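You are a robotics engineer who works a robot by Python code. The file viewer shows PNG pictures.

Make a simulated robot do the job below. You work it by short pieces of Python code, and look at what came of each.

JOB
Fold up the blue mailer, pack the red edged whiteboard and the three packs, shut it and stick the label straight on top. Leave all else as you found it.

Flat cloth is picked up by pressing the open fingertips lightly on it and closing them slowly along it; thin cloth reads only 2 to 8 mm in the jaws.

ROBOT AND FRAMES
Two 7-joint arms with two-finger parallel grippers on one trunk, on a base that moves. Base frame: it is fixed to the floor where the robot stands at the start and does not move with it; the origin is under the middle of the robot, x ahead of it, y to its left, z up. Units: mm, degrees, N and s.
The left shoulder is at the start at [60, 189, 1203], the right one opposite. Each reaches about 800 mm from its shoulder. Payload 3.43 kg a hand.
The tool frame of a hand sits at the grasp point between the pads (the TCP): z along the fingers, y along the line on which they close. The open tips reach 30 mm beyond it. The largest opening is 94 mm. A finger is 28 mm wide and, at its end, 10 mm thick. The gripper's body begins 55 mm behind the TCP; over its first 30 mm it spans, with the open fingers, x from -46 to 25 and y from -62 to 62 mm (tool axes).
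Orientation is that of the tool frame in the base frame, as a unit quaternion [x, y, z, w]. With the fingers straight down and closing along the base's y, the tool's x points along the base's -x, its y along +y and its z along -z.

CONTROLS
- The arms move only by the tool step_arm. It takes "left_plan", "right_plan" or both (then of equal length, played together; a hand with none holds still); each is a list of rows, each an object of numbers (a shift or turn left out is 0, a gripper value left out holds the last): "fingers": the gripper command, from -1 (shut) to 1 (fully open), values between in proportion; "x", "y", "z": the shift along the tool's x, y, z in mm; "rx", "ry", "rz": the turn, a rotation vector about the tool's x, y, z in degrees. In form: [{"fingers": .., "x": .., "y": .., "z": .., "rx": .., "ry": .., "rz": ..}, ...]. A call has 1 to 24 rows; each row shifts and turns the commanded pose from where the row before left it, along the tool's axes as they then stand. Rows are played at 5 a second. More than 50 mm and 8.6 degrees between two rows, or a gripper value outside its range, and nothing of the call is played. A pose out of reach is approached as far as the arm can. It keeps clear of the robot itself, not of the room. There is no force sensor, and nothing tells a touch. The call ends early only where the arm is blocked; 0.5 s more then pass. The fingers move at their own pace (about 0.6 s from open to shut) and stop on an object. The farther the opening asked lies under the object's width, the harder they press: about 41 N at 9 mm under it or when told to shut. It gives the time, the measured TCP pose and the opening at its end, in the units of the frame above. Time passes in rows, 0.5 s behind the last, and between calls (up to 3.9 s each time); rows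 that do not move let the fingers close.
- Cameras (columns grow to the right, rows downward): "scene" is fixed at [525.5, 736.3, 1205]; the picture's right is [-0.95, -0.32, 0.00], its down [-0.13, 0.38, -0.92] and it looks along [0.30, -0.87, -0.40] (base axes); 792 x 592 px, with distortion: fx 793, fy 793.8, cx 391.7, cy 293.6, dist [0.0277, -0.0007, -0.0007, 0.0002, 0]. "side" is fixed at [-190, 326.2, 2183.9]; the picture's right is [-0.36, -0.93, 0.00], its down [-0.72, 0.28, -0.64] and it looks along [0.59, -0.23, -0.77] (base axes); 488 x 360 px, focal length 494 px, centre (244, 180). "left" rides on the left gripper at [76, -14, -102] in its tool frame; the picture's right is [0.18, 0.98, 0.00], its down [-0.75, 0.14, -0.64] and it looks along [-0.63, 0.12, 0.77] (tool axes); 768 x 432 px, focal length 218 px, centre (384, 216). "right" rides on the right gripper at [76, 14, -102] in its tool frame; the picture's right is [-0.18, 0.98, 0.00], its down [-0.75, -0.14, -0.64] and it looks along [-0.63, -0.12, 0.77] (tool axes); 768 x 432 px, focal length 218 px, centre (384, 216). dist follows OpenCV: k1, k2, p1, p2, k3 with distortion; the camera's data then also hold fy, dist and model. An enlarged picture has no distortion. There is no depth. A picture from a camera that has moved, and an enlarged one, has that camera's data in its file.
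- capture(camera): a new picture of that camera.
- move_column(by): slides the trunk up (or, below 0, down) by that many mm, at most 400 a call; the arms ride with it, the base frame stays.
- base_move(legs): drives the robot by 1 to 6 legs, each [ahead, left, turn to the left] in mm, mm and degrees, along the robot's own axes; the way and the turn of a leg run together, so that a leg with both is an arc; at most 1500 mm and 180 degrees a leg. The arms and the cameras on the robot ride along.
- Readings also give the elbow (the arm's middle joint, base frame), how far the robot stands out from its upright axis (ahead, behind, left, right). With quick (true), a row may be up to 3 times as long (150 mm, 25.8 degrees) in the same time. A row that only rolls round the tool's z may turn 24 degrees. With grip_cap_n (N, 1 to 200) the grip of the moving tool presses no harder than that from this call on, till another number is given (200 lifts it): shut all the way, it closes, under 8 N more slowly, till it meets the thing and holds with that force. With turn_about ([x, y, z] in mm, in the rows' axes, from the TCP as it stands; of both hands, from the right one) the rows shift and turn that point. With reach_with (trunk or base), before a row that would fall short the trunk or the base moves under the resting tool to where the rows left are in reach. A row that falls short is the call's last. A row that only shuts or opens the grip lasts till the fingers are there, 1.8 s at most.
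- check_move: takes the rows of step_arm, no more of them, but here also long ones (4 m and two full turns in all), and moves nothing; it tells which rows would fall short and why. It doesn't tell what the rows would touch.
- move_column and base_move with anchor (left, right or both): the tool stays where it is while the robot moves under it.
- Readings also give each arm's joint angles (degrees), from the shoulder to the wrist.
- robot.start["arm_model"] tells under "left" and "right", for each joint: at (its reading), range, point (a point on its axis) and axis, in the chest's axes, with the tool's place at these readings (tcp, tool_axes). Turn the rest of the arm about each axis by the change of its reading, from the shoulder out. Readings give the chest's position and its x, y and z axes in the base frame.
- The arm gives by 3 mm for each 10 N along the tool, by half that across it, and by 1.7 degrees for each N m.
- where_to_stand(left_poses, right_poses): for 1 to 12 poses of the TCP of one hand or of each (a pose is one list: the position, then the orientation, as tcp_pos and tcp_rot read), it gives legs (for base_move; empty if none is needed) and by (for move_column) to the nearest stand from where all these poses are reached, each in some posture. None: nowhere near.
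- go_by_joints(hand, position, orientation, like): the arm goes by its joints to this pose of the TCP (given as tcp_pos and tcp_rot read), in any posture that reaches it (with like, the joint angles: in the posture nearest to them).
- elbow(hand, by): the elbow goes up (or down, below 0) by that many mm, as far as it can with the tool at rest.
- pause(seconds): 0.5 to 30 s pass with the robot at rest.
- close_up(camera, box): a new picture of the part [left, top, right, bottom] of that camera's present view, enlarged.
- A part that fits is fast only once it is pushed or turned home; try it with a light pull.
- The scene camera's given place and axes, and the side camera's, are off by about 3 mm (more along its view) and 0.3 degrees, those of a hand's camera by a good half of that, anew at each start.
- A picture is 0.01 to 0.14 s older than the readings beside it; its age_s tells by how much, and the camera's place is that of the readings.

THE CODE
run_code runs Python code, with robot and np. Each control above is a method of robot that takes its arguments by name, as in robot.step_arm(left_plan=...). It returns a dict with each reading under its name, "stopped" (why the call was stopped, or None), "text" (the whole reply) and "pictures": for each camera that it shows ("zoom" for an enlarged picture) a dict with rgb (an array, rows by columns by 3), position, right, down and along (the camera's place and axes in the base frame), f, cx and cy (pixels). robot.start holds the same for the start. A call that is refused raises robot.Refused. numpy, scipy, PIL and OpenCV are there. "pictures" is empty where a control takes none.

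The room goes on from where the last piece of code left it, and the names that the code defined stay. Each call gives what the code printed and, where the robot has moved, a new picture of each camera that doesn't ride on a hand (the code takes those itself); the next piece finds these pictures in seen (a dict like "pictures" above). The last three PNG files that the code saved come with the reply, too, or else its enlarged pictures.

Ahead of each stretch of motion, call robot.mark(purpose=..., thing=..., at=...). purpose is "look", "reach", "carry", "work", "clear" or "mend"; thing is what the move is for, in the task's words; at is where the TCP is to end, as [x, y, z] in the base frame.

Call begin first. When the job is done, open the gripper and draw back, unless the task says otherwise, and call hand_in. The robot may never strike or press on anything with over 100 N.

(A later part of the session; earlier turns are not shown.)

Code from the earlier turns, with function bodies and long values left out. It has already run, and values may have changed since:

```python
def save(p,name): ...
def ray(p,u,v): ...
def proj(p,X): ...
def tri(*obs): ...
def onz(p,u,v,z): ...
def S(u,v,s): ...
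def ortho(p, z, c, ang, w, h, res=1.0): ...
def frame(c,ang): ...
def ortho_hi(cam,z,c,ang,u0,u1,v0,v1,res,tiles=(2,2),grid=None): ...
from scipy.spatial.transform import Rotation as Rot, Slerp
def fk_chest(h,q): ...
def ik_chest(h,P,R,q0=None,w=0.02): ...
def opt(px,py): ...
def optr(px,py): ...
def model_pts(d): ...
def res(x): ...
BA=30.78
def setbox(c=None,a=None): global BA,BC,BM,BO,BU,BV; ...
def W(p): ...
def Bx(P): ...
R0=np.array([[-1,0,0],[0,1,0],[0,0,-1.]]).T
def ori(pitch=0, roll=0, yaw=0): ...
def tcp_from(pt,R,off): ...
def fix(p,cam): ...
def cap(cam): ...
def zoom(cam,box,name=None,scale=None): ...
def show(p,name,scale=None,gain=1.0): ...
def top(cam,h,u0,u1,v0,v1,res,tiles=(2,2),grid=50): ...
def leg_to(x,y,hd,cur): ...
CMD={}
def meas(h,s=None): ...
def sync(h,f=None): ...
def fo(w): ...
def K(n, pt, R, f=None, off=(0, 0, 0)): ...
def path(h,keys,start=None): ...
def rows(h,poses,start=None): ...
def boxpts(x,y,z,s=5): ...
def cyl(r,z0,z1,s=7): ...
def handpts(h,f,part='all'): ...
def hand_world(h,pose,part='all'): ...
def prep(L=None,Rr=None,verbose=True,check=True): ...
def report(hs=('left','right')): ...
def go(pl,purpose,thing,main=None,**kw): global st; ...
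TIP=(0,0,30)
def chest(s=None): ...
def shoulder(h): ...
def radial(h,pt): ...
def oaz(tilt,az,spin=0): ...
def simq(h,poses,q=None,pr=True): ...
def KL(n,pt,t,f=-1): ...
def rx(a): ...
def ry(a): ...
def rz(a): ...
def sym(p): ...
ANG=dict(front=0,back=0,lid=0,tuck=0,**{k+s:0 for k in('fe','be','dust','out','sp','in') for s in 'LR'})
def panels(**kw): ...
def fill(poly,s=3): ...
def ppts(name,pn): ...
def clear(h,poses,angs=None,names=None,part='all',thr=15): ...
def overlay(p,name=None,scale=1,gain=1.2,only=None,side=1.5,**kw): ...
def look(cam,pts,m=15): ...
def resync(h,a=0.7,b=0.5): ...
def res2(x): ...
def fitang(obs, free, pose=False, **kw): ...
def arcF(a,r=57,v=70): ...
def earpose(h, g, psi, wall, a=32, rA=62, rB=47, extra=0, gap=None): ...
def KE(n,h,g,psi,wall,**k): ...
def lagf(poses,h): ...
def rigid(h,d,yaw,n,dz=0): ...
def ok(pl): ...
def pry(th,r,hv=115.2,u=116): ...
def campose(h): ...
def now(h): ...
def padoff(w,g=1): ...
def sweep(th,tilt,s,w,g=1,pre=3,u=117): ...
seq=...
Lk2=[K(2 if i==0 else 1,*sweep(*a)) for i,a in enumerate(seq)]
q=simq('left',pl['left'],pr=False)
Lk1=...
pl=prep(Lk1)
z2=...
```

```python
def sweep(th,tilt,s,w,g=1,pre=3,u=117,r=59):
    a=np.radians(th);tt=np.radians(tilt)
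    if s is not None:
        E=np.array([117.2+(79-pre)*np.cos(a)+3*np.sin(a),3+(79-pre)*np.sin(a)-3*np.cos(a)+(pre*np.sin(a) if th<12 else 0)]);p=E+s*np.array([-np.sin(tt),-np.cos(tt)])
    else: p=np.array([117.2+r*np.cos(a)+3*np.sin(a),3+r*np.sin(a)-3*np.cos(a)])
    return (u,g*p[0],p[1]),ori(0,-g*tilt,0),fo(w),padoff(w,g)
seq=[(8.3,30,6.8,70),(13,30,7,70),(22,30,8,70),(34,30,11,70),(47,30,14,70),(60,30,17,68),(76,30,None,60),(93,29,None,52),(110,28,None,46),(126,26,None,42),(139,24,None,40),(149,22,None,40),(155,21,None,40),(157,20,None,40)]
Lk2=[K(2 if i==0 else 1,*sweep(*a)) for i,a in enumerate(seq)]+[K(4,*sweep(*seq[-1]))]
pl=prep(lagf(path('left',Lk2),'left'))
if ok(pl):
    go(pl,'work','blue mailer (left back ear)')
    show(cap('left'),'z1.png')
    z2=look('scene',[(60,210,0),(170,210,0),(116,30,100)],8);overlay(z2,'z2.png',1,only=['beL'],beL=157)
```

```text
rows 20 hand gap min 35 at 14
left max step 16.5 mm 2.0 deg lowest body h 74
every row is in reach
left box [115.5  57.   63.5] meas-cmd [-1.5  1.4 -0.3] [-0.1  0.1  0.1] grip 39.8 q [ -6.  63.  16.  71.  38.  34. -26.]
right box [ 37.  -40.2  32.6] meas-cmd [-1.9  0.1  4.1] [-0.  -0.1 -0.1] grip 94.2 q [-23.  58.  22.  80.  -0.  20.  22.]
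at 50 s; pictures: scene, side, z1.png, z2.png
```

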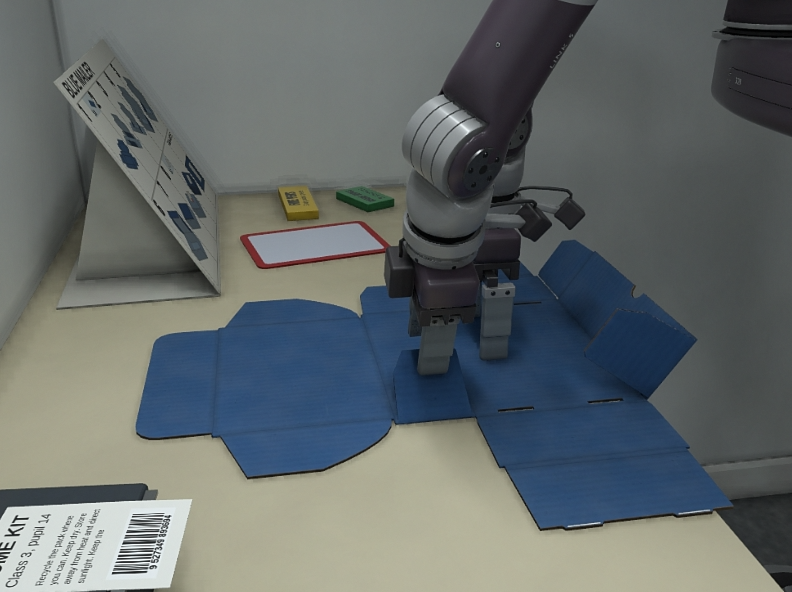

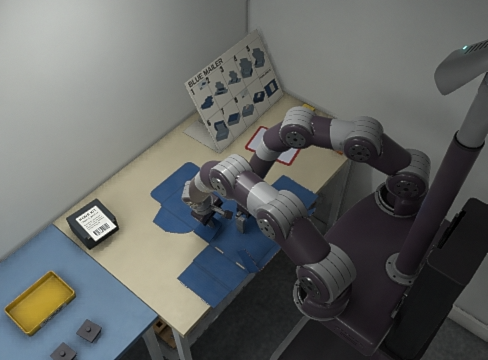

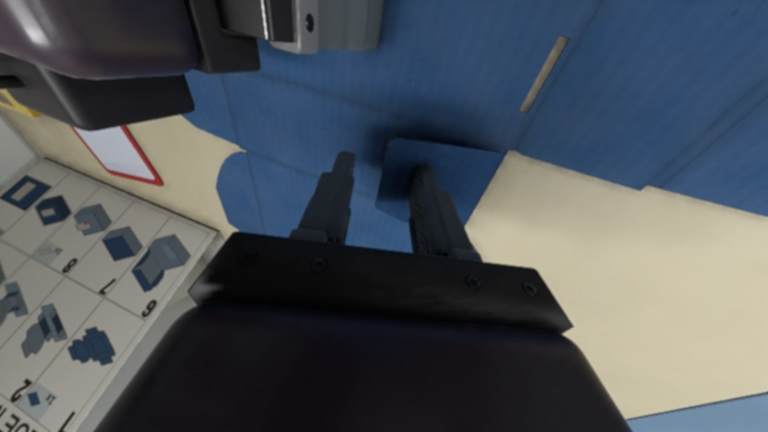

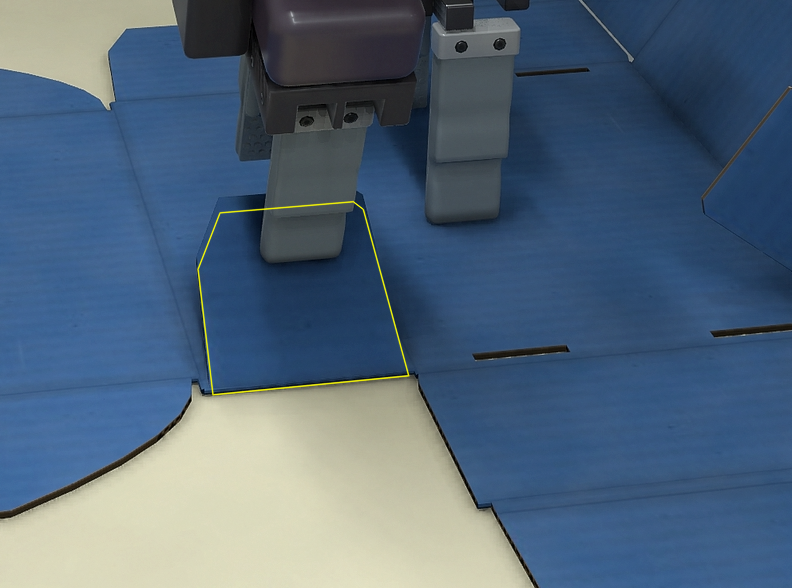

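```python
Lk=[K(2,*sweep(138,19,None,44)),K(2,*sweep(108,12,None,46,u=123)),K(2,*sweep(84,4,None,44,u=130)),K(2,(133,119,63),ori(-3,0,0),fo(40),TIP)]
pl=prep(Lk)
if ok(pl):
    go(pl,'reach','blue mailer (left back ear)')
    z1=look('left',[(87,140,0),(160,140,0),(87,90,82),(160,90,82),(87,150,82)],8);overlay(z1,'z1.png',1,only=['beL'],beL=90)
    z2=look('scene',[(60,210,0),(170,210,0),(116,30,100)],8);overlay(z2,'z2.png',1,only=['beL'],beL=90)
```

```text
rows 8 hand gap min 37 at 0
left max step 13.3 mm 4.3 deg lowest body h 108
every row is in reach
left box [133.3 119.5  95.3] meas-cmd [-1.3  0.5  2.3] [-0.   0.1 -0.2] grip 39.8 q [-6. 63.  9. 69.  1. 41.  6.]
right box [ 37.  -40.1  32.6] meas-cmd [-1.8  0.2  4.1] [-0.  -0.1 -0.1] grip 94.2 q [-23.  58.  22.  80.  -0.  20.  22.]
at 53 s; pictures: scene, side, z1.png, z2.png
```

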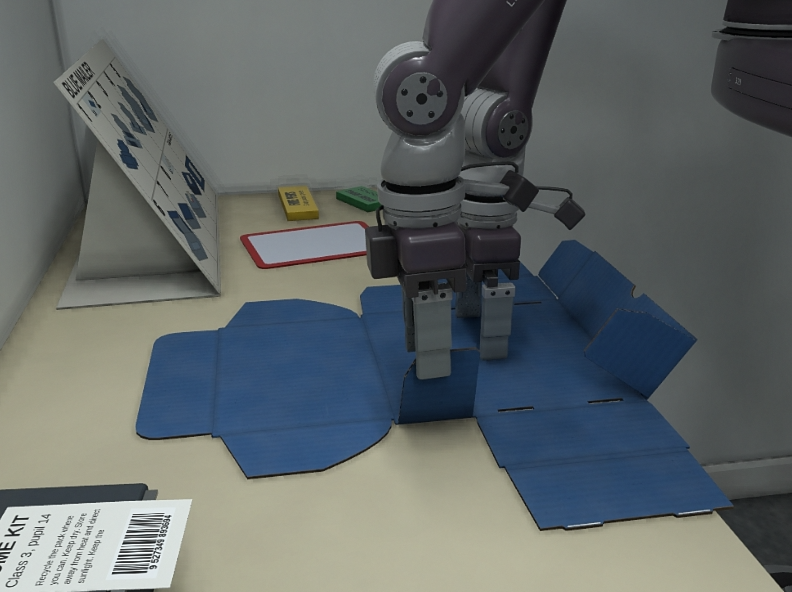

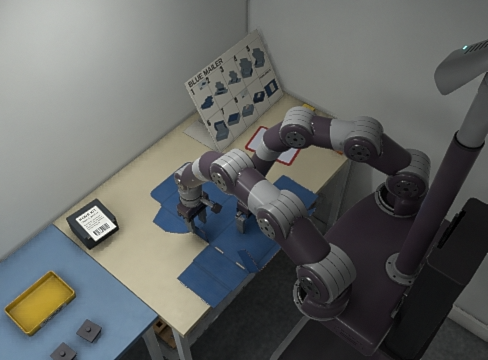

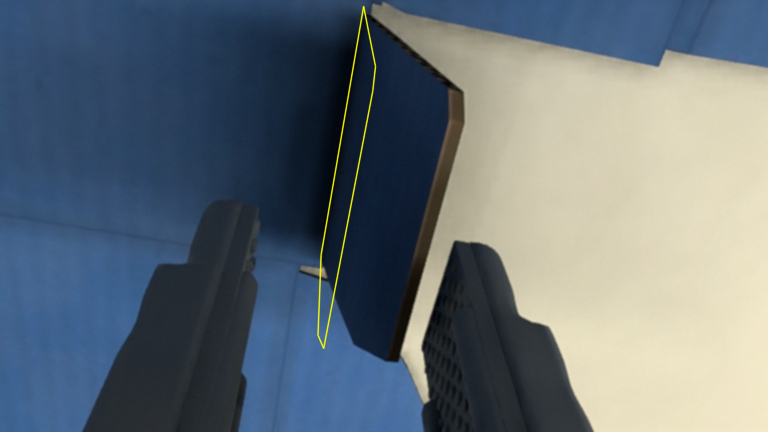

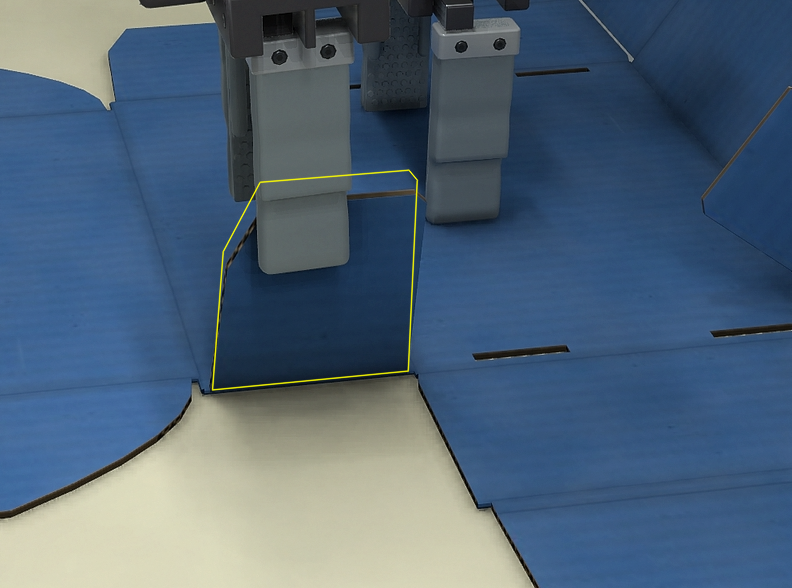

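```python
resync('left',0.6,0.3)
Q=(0,0,21)
pl=prep([K(2,(133,118.5,70),ori(-3,0,0),fo(16),Q),K(4,(133,118.5,70),ori(-3,0,0),-1,Q),K(2,(133,118.5,70),ori(-3,0,0),-1,Q)])
go(pl,'reach','blue mailer (left back ear)',grip_cap_n=6)
def backarc(th,q=(133,70),v=118.5):
    d=np.array([q[0]-83.7,q[1]-3]);a=np.radians(th)
    return (83.7+d[0]*np.cos(a)-d[1]*np.sin(a),v,3+d[0]*np.sin(a)+d[1]*np.cos(a))
ths=[3,8,15,23,31,39,47,54,60,64,66]
Lk=[K(1,backarc(th),ori(-3+th*0.1,0,0),-1,Q) for th in ths]
pl=prep(Lk);clear('right',[CMD['right']],dict(back=66,beL=90),names=['back','lid'],thr=60)
if ok(pl):
    go(pl,'work','blue mailer (back wall)')
    z2=look('scene',[(-100,210,0),(300,210,0),(300,0,280),(0,-200,200)],8);overlay(z2,'z2.png',1.5,back=66,beL=90)
    show(cap('left'),'z1.png')
```

```text
rows 8 hand gap min 78 at 1
left max step 2.0 mm 0.0 deg lowest body h 145
every row is in reach
left box [133.7 116.8  91.5] meas-cmd [-0.3 -1.7  0.5] [0.  0.3 0. ] grip 2.5 q [-7. 64.  9. 68.  1. 42.  7.]
right box [ 37.  -40.1  32.6] meas-cmd [-1.8  0.2  4.1] [-0.  -0.1 -0.1] grip 94.2 q [-23.  58.  22.  80.  -0.  20.  22.]
rows 11 hand gap min 64 at 10
left max step 11.9 mm 0.8 deg lowest body h 147
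every row is in reach
0 tip [ 39. -40.  -2.] {'back': 29.3, 'lid': 32.8}
left box [ 43.6 116.9  97.7] meas-cmd [ 2.4 -1.6  1.5] [-0.3 -0.3  0. ] grip 3.1 q [-9. 44. 23. 95. -2. 14. 11.]
right box [ 36.1 -38.7  33.4] meas-cmd [-2.8  1.6  4.9] [0.  0.  0.3] grip 94.1 q [-23.  58.  22.  80.   0.  20.  22.]
at 59 s; pictures: scene, side, z2.png, z1.png
```

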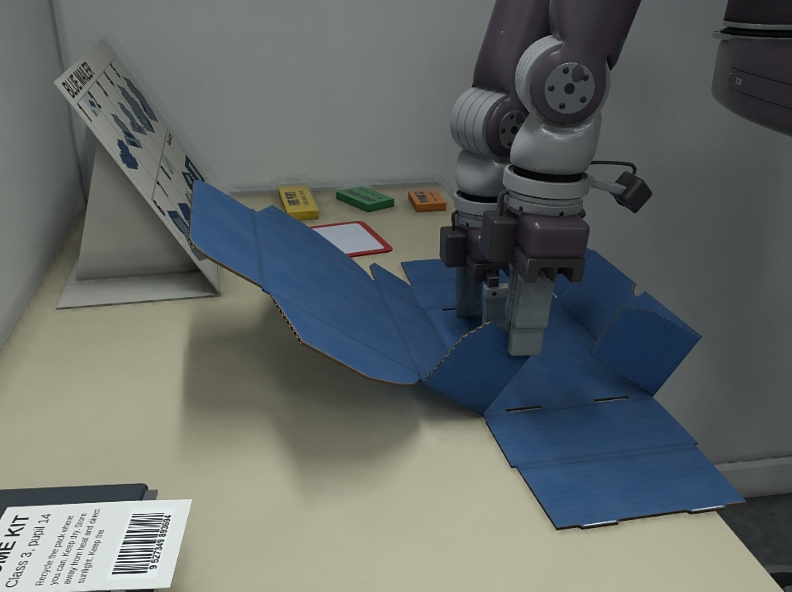

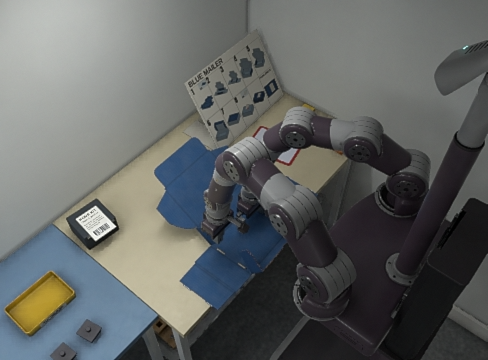

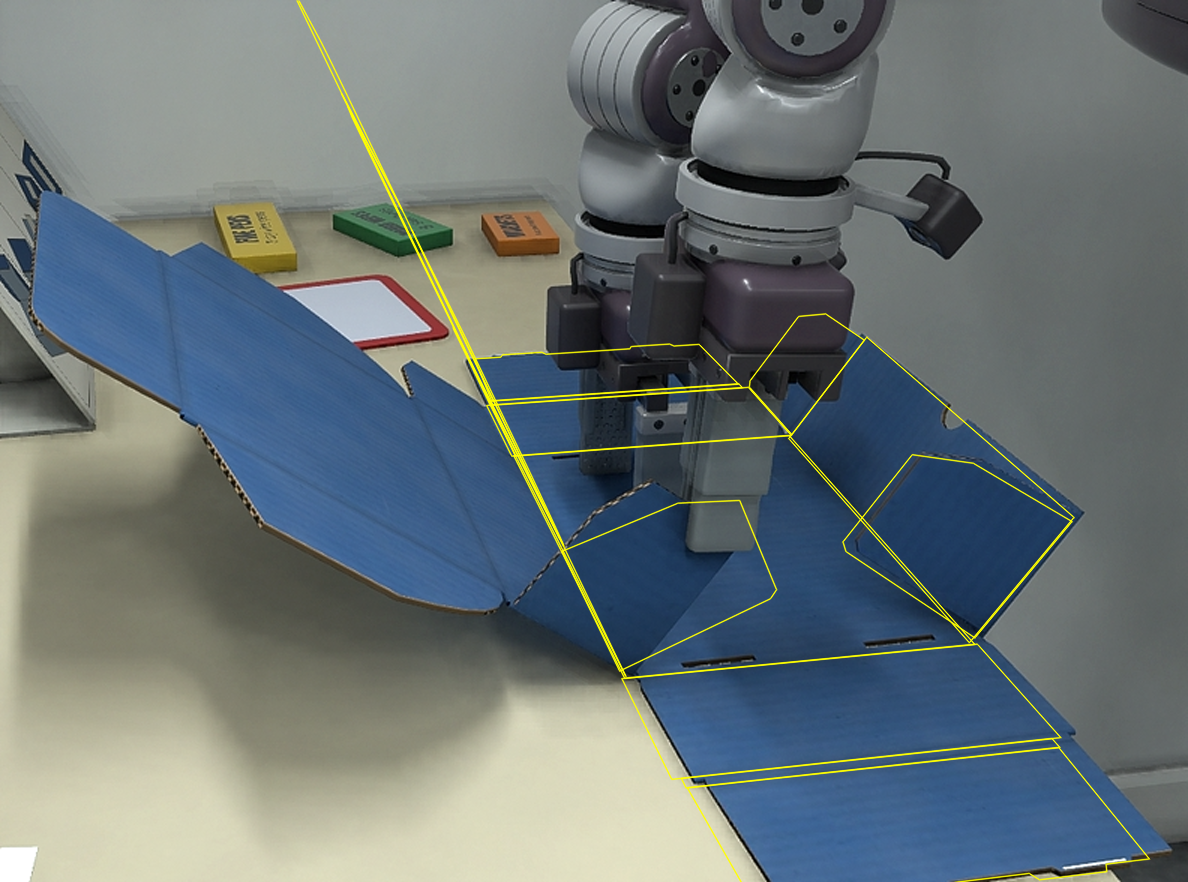

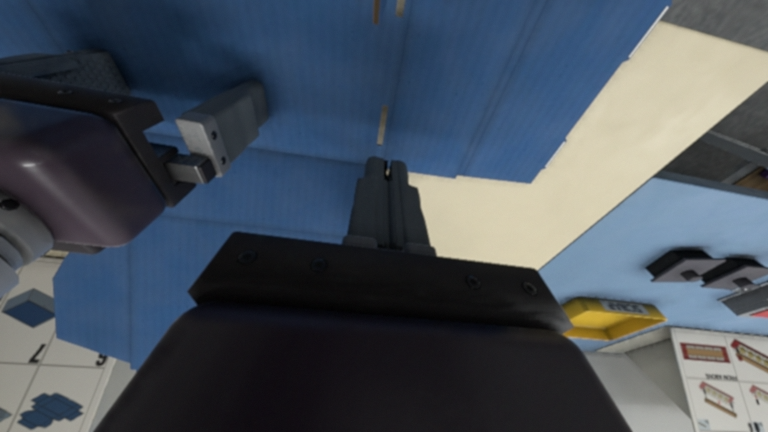

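```python
zb=look('scene',[(60,130,0),(180,130,0),(60,130,110),(180,130,110)],8);show(zb,'z3.png',1.5,gain=1.5)
show(top('scene',3,-120,180,-300,300,0.5,(2,3)),'z1.png',gain=1.4)
x_=fitang([(z2,S(509,603,1.5),'back',(74.7,117.2,0)),(z2,S(182,416,1.5),'lid',(163.5,109.5,0)),(z2,S(163,252,1.5),'lid',(163.5,-109.5,1.5)),(z2,S(260,523,1.5),'dustL',(133,65,1.5)),(z2,S(203,243,1.5),'dustR',(133,65,1.5)),(z2,S(651,483,1.5),'beL',(56.7,79,0)),
 (z2,S(1169,848,1.5),'inL',(-77.7,72.5,1.5)),(z2,S(692,779,1.5),'outL',(85,76,1.5)),(z2,S(1074,731,1.5),'outL',(-85,76,1.5)),(z2,S(466,360,1.5),'inR',(77.7,72.5,1.5)),(z2,S(1080,511,1.5),'front',(74.7,117.2,1.5)),(z2,S(35,310,1.5),'tuck',(69,83,1.5))],['back','lid','beL','dustL','dustR','front','tuck'],pose=True,back=33,beL=90)
```

```text
{'back': np.float64(36.9), 'lid': np.float64(-1.0), 'beL': np.float64(89.5), 'dustL': np.float64(-1.0), 'dustR': np.float64(-0.2), 'front': np.float64(55.5), 'tuck': np.float64(-0.3), 'du': np.float64(-2.8), 'dv': np.float64(-1.4), 'dyaw': np.float64(1.7)} res mm [-0.3  0.3  0.2  0.8 -0.7 -1.1  1.2  0.8  0.3  0.2  0.3 -0.2  0.1  0.4
  0.1 -0.4 -0.  -0.6  0.6 -0.4  0.1 -0.1 -1.7 -1.1]
at 59 s; pictures: z3.png, z1.png
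```

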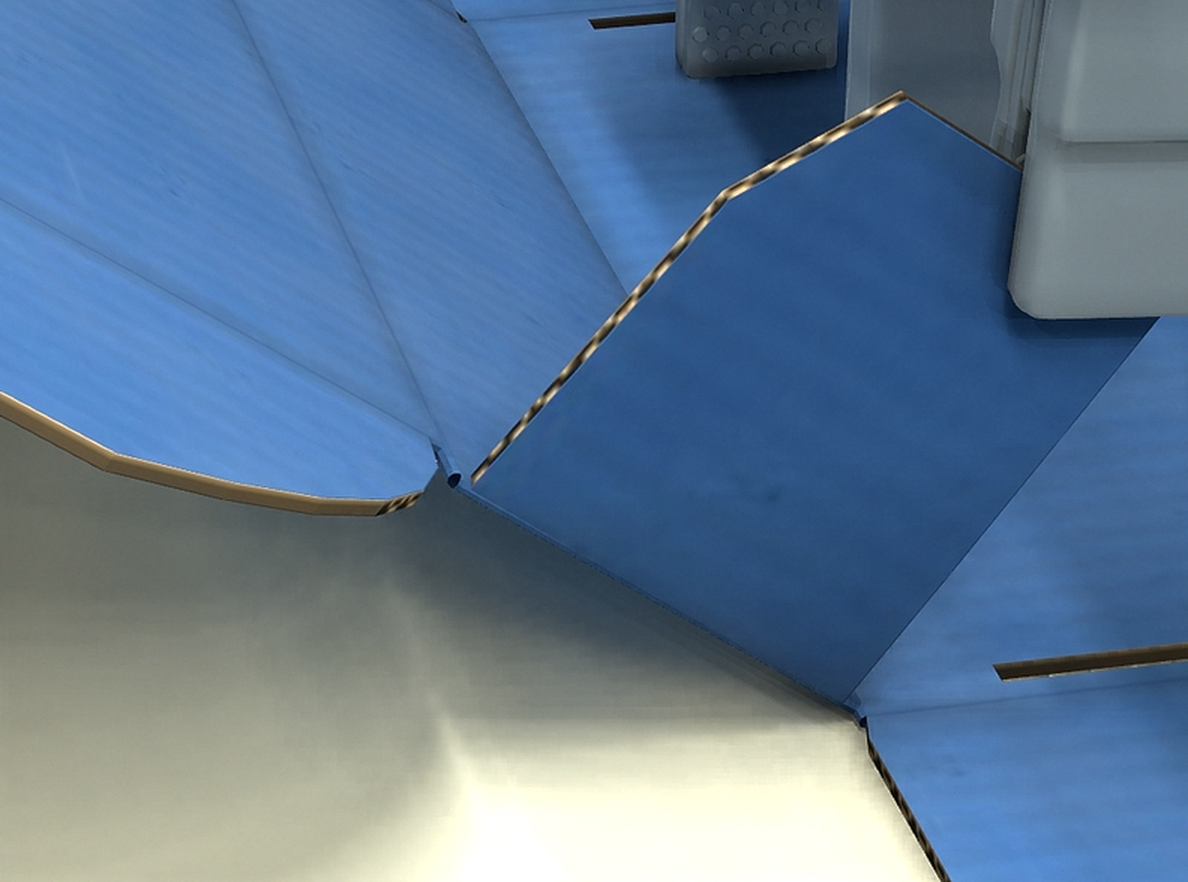

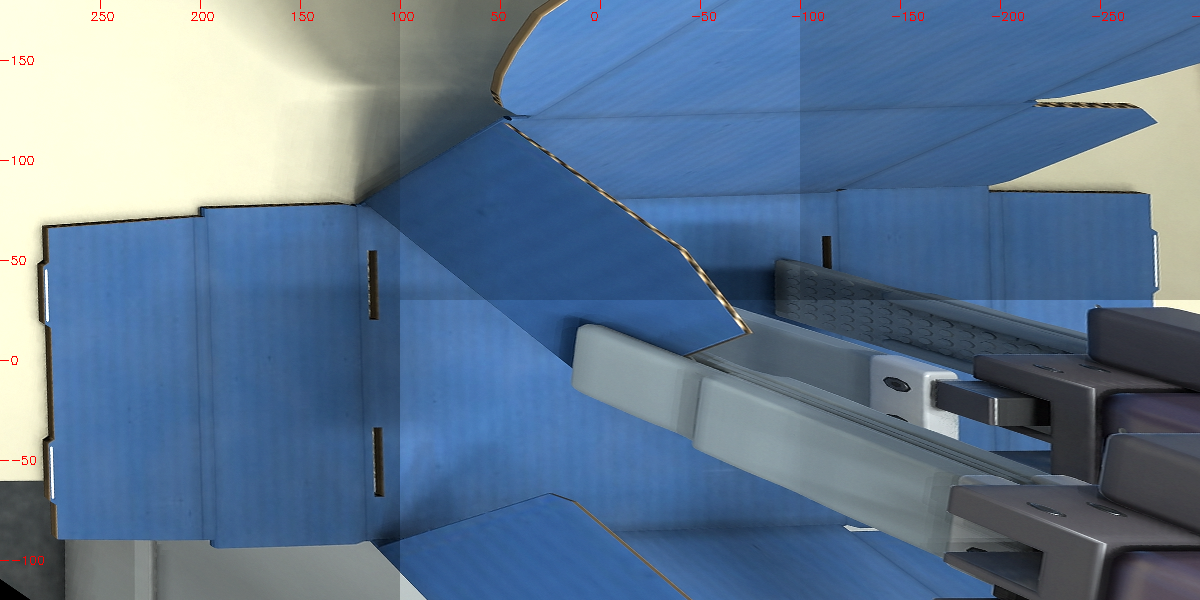

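```python
setbox(W((-3.3,-1.2,0))[:2],BA+1.7);ANG.update(back=36.9,beL=90)
resync('left',0.5,0.3)
Q2=(-6,0,23)
P,R,f=CMD['left'];q0=Bx(P+R@np.array(Q2));print(q0, 'a,b',ry(36.9)@(q0-[83.7,0,3]))
def backarc2(th,th0,q0,v):
    d=np.array([q0[0]-83.7,q0[2]-3]);a=np.radians(th-th0)
    return (83.7+d[0]*np.cos(a)-d[1]*np.sin(a),v,3+d[0]*np.sin(a)+d[1]*np.cos(a))
ths=[40,46,53,60,67,73,78,82,85,86]
pit=[6,12,17,18,16,13,10,8,6.5,6]
Lk=[(2,P,R,-1)]+[K(1,backarc2(th,36.9,q0,q0[1]+(118.3-q0[1])*min(1,(i+1)/5)),ori(p_,0,-1.7*max(0,1-(i+1)/5)),-1,Q2) for i,(th,p_) in enumerate(zip(ths,pit))]
Pr,Rr_,fr=CMD['right']
pl=prep(Lk,[(2,Pr-np.array([0,0,2.]),Rr_,1)])
clear('left',pl['left'],[dict(back=36.9)]*2+[dict(back=a) for a in ths],names=['front','feL','lid','dustL','base','back'],thr=25)
clear('right',[CMD['right']],dict(back=86),names=['back','lid'],thr=60)
```

```text
[ 56.6946979  117.21240708  74.40947285] a,b [ 21.279966   117.21240708  73.31958948]
rows 12 hand gap min 57 at 11
left max step 11.4 mm 6.0 deg lowest body h 104
right max step 1.0 mm 0.0 deg lowest body h 82
every row is in reach
7 tip [ 16. 118.  37.] {'feL': 19.9}
8 tip [ 12. 118.  31.] {'feL': 16.4}
9 tip [  9. 118.  27.] {'feL': 14.3, 'base': 21.6}
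10 tip [  7. 118.  23.] {'feL': 12.8, 'base': 18.4}
11 tip [  7. 118.  22.] {'feL': 12.5, 'base': 17.3}
0 tip [ 41. -40.  -2.] {'back': 11.1, 'lid': 0.9}
at 59 s; pictures: scene, side
```

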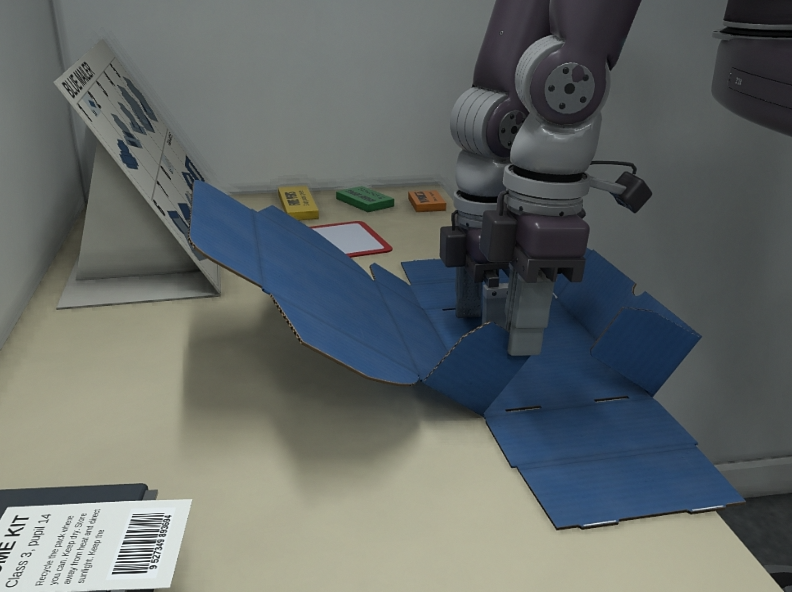

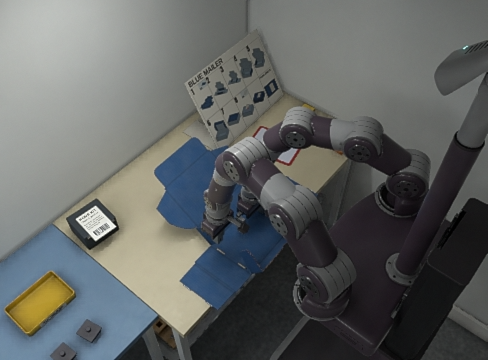

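```python
ths=[40,46,53,60,66,71,75,78,80]
pit=[6,12,17,18,16,13,10,8.5,8]
Lk=[(3,P,R,-1)]+[K(1,backarc2(th,36.9,q0,q0[1]+(118.3-q0[1])*min(1,(i+1)/5)),ori(p_,0,-1.7*max(0,1-(i+1)/5)),-1,Q2) for i,(th,p_) in enumerate(zip(ths,pit))]
pl=prep(Lk,[(2,Pr-np.array([0,0,2.]),Rr_,1)])
if ok(pl):
    go(pl,'work','blue mailer (back wall)',grip_cap_n=18)
    z2=look('scene',[(-100,210,0),(200,210,0),(150,0,320),(0,-200,200)],8);overlay(z2,'z2.png',1.5,back=80,beL=90)
    zb=look('scene',[(-20,130,0),(120,130,0),(-20,130,110),(120,130,110)],8);overlay(zb,'z3.png',1.5,gain=1.5,only=['beL','base'],back=80)
```

```text
rows 12 hand gap min 58 at 11
left max step 11.4 mm 6.0 deg lowest body h 110
right max step 1.0 mm 0.0 deg lowest body h 82
every row is in reach
left box [  3.9 117.2  60.9] meas-cmd [-2.1 -1.1  2.3] [-0.1 -0.5  0.1] grip 2.7 q [-11.  30.  54.  85. -36.   3.  49.]
right box [ 38.1 -38.7  33.4] meas-cmd [-2.9  1.7  6.9] [ 0.1 -0.   0.4] grip 94.2 q [-23.  58.  22.  79.   0.  20.  22.]
at 62 s; pictures: scene, side, z2.png, z3.png
```

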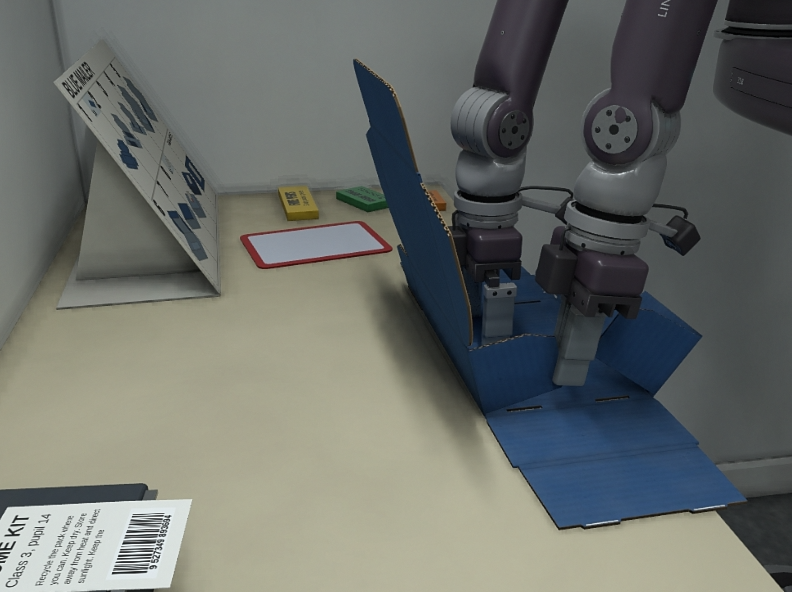

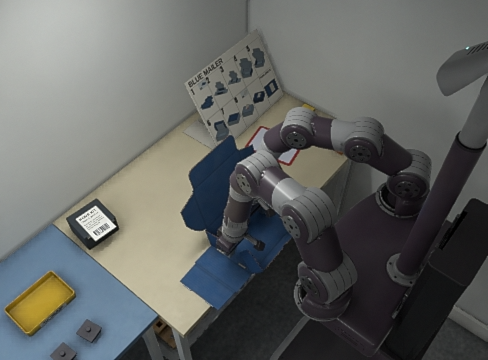

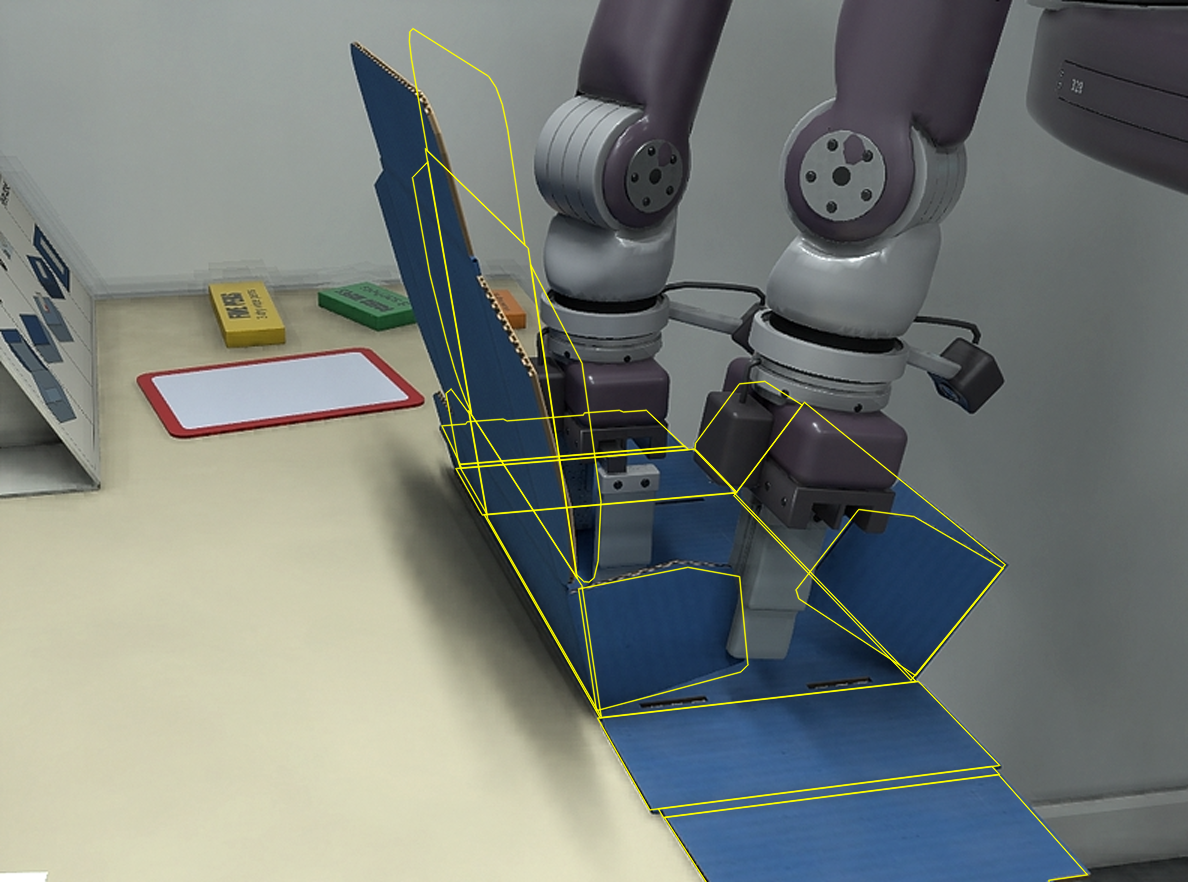

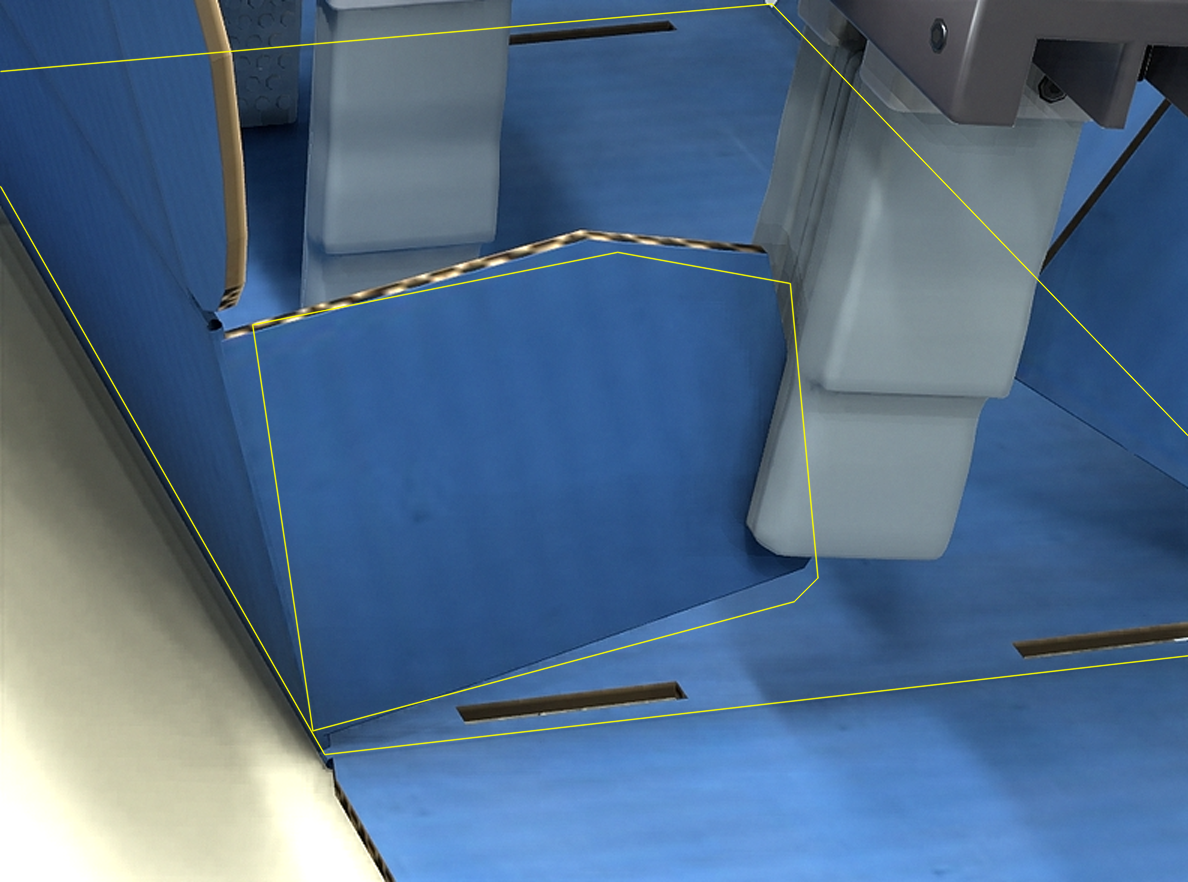

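```python
x_=fitang([(zb,S(584,233,1.5),'beL',(69,54,0)),(zb,S(224,336,1.5),'beL',(72.5,0,0)),(zb,S(805,568,1.5),'beL',(3,75,-1.5)),(z2,S(476,262,1.5),'lid',(163.5,109.5,0)),(z2,S(531,373,1.5),'dustL',(133,65,0))],['back','lid','beL','dustL'],back=75,beL=90)
ANG.update(back=x_[0],lid=x_[1])
resync('left',0.4,0.2)
Q3=(-10,0,21)
P,R,f=CMD['left'];q0=Bx(P+R@np.array(Q3));ab=ry(ANG['back'])@(q0-[83.7,0,3]);print(q0,ab)
def earpt(th,a,b,v=118.3): return np.array([83.7,0,3])+ry(-th)@np.array([a,v,b])
th0=ANG['back']
Lk=[(1,P,R,-1),K(6,earpt(th0+8,ab[0],ab[2]-9),ori(1,0,0),-1,Q3)]
pl=prep(Lk)
if ok(pl):
    go(pl,'work','blue mailer (back wall)',grip_cap_n=13)
    zb=look('scene',[(-20,130,0),(120,130,0),(-20,130,110),(120,130,110)],8);overlay(zb,'z3.png',1.5,gain=1.5,only=['beL','base'],back=80)
```

```text
{'back': np.float64(75.9), 'lid': np.float64(-1.6), 'beL': np.float64(91.3), 'dustL': np.float64(-0.4)} res mm [-0.3  0.9 -0.5  0.5 -2.   1.2  0.   0.   0.5  1.5]
[ 18.06877081 117.84996526  40.15807934] [ 20.05361705 117.84996526  72.70511364]
rows 7 hand gap min 56 at 6
left max step 2.6 mm 1.6 deg lowest body h 105
every row is in reach
left box [  9.4 119.1  49.7] meas-cmd [-2.8  0.8 -0.8] [ 0.2  0.4 -0. ] grip 6.4 q [-10.  62.   0. 112.  -3.   5.  15.]
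right box [ 40.2 -38.4  33.3] meas-cmd [-0.8  2.   6.8] [ 0.2 -0.3 -0.5] grip 93.9 q [-22.  58.  22.  79.  -0.  20.  23.]
at 63 s; pictures: scene, side, z3.png
```

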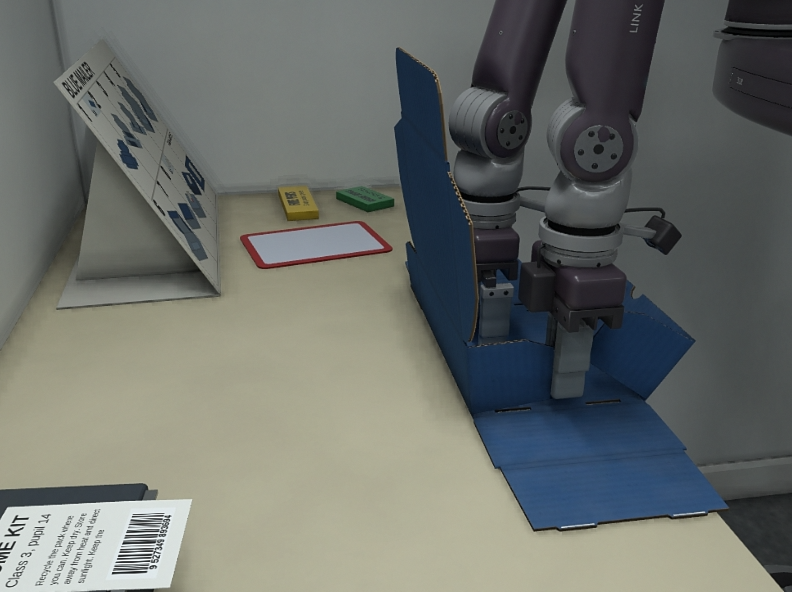

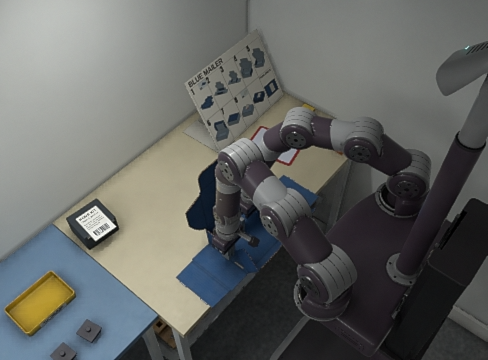

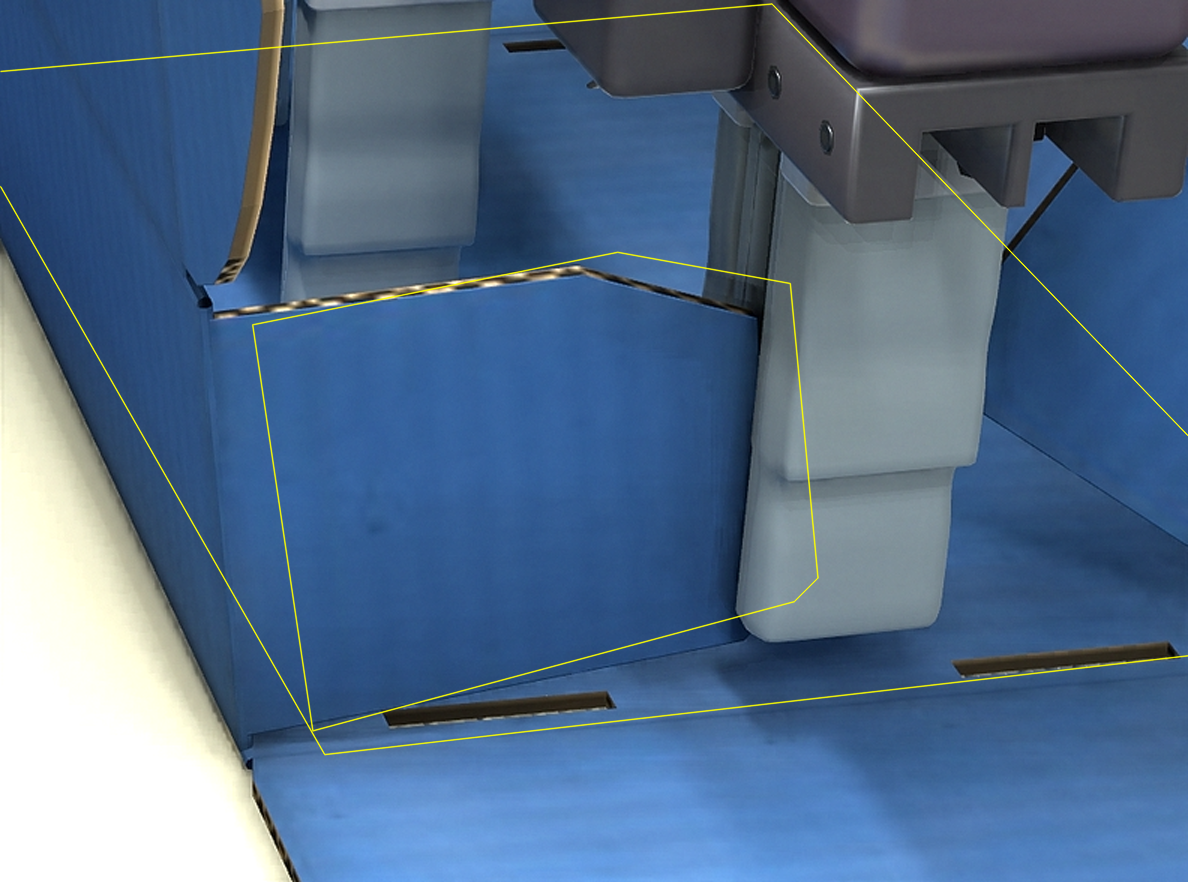

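```python
z1=look('left',[(-10,140,10),(30,140,70),(-10,95,10),(30,95,70)],10);show(z1,'z1.png',1.3,gain=1.5)
z2=look('right',[(-10,140,10),(90,140,0),(-10,95,90),(90,95,90)],10);show(z2,'z2.png',1.3,gain=1.3)
show(top('scene',3,-120,180,-300,300,0.5,(2,3)),'z3.png',gain=1.4)
```

```text
at 63 s; pictures: z1.png, z2.png, z3.png
```

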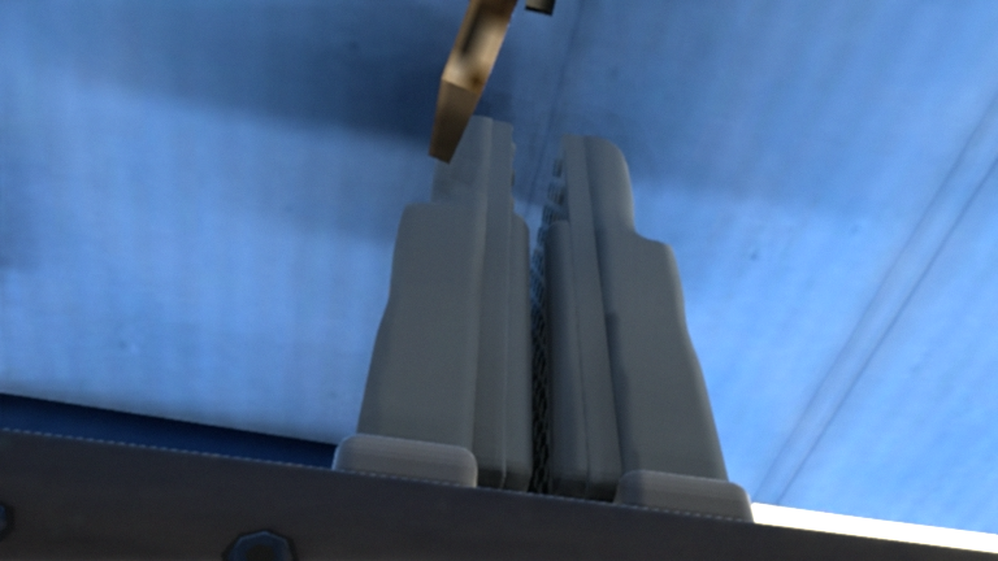

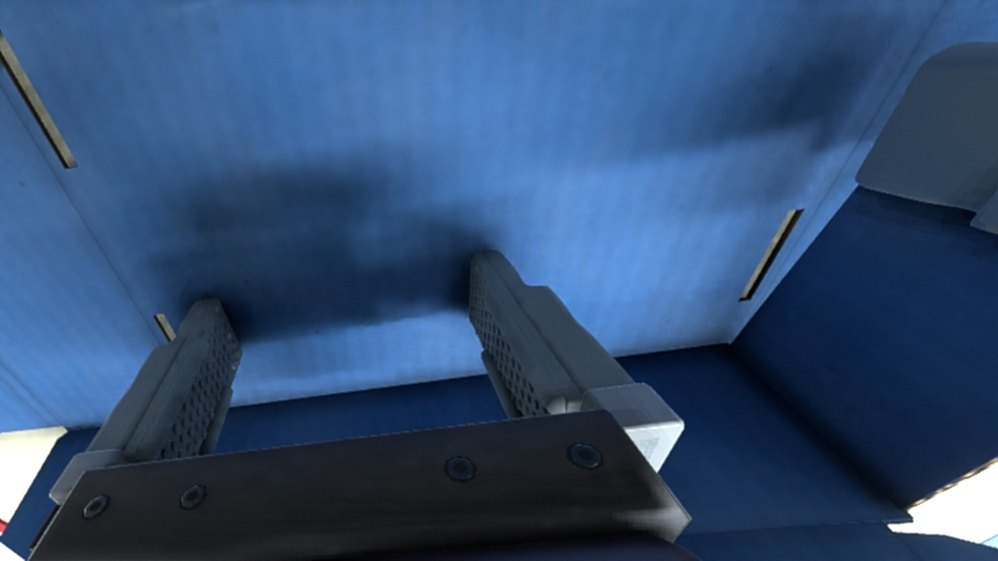

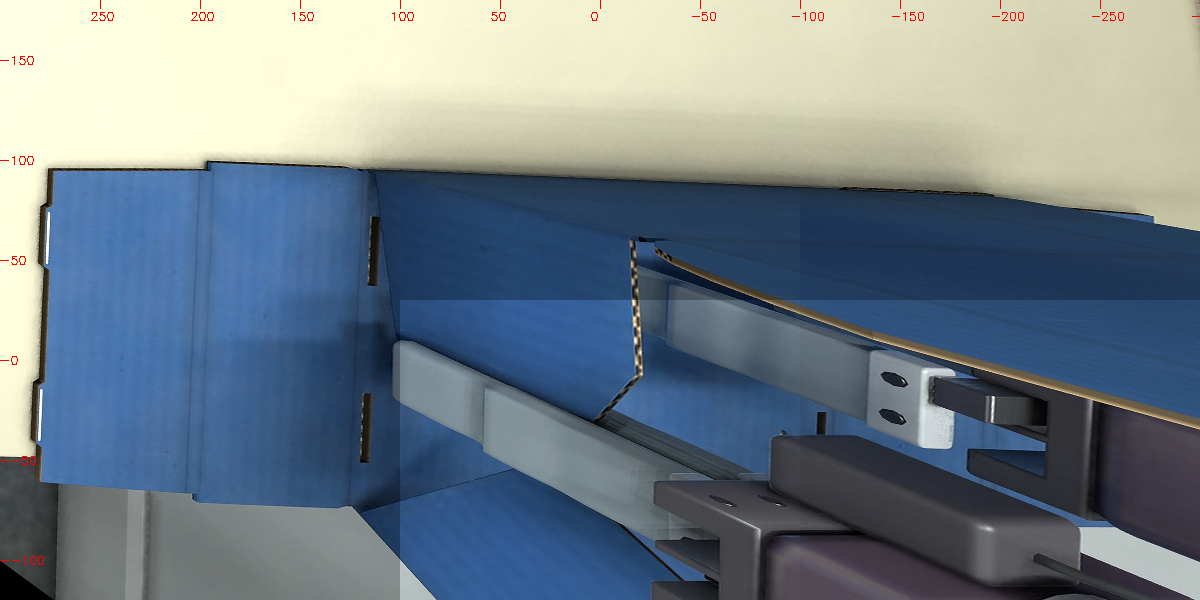

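```python
setbox(W((5.3,1.6,0))[:2],BA-2.35)
x_=fitang([(zb,S(581,269,1.5),'beL',(69,54,0)),(zb,S(214,316,1.5),'beL',(72.5,0,0)),(zb,S(745,640,1.5),'beL',(3,75,-1.5))],['back','beL'],back=85,beL=90)
ANG.update(back=x_[0],beL=x_[1])
resync('left',0.6,0.3)
P,R,f=CMD['left'];print(Bx(P),Bx(P+R@np.array([-12,0,0])),Rot.from_matrix(BM.T@R@R0.T).as_euler('zyx',degrees=True))
def swingL(dpsi,dz=0,frac=0.8):
    ax=BM@ry(-ANG['back'])@np.array([1.,0,0]);c=W((83.7,117.2,3))
    Rr=Rot.from_rotvec(ax*np.radians(dpsi)).as_matrix();Rr2=Rot.from_rotvec(ax*np.radians(dpsi*frac)).as_matrix()
    e=np.array([-12.,0,0]);E=c+Rr@(P+R@e-c);Rn=Rr2@R
    return E-Rn@e+[0,0,dz],Rn
Lk=[(5,P,R,-1)]+[(2,*swingL(d),-1) for d in(6,15,24,30)]
def earpose2(g,psi,wall,pitch,**k):
    pt,R_,f=earpose('x',g,psi,wall,**k);return pt,ori(pitch,0,-90*g),f
for pm in (22,15,10):
    pt,R_,f_=earpose2(-1,-16,56,pm,gap=8,a=36)
    Rk=[K(4,(28,-45,75),ori(2,0,6),fo(80),TIP),K(5,(-45,-120,118),oaz(4,radial('right',(-45,-120)),25),fo(40),TIP),K(5,(-140,-185,100),ori(pm*.7,0,68),fo(12),TIP),K(5,pt,R_,f_,TIP)]
    print(pm,pt);pl=prep(Lk,Rk)
clear('right',pl['right'],thr=10);clear('left',pl['left'][-1:],dict(beL=120),thr=25)
```

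```text
{'back': np.float64(83.5), 'beL': np.float64(91.3)} res mm [-0.1  0.5 -0.3  0.8 -0.9  0.3]
[  0.36039706 117.28913407  50.03148999] [ 12.34893913 117.778917    50.21849685] [ 2.34060327 -0.88996574  0.09073487]
22 [-136.1412755  -189.97131308   11.05175918]
rows 19 hand gap min 52 at 1
left max step 7.1 mm 3.8 deg lowest body h 101
right max step 31.1 mm 8.2 deg lowest body h 73
right hand would fall short: row 14, 17, 19 (row 14: joint 2, 5 at its end (1 is at the shoulder); short by 7.0 mm and 3.0 degrees; the last pose is in reach with the trunk moved by 50.0 mm; with reach_with the robot looks for a place from which the rows are in reach)
15 [-136.1412755  -189.97131308   11.05175918]
rows 19 hand gap min 52 at 1
left max step 7.1 mm 3.8 deg lowest body h 101
right max step 30.6 mm 8.2 deg lowest body h 82
right hand would fall short: row 17, 19 (row 17: joint 2, 3, 5 at its end (1 is at the shoulder); short by 11.0 mm and 3.0 degrees; another posture of the arm reaches the last pose; with reach_with the robot looks for a place from which the rows are in reach)
10 [-136.1412755  -189.97131308   11.05175918]
rows 19 hand gap min 52 at 1
left max step 7.1 mm 3.8 deg lowest body h 101
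right max step 30.3 mm 8.2 deg lowest body h 87
right hand would fall short: row 18 (row 18: joint 3, 5 at its end (1 is at the shoulder); short by 12.0 mm and 2.0 degrees; another posture of the arm reaches the last pose; with reach_with the robot looks for a place from which the rows are in reach)
0 tip [ 36. -41.  12.] {'base': 8.9}
16 tip [-138. -189.   45.] {'feR': 0.5}
17 tip [-137. -189.   24.] {'feR': -1.0}
18 tip [-136. -190.   11.] {'feR': 2.2}
0 tip [12. 76. 19.] {'base': 15.0, 'feL': 21.1, 'beL': -0.8}
at 63 s; pictures: scene, side
```

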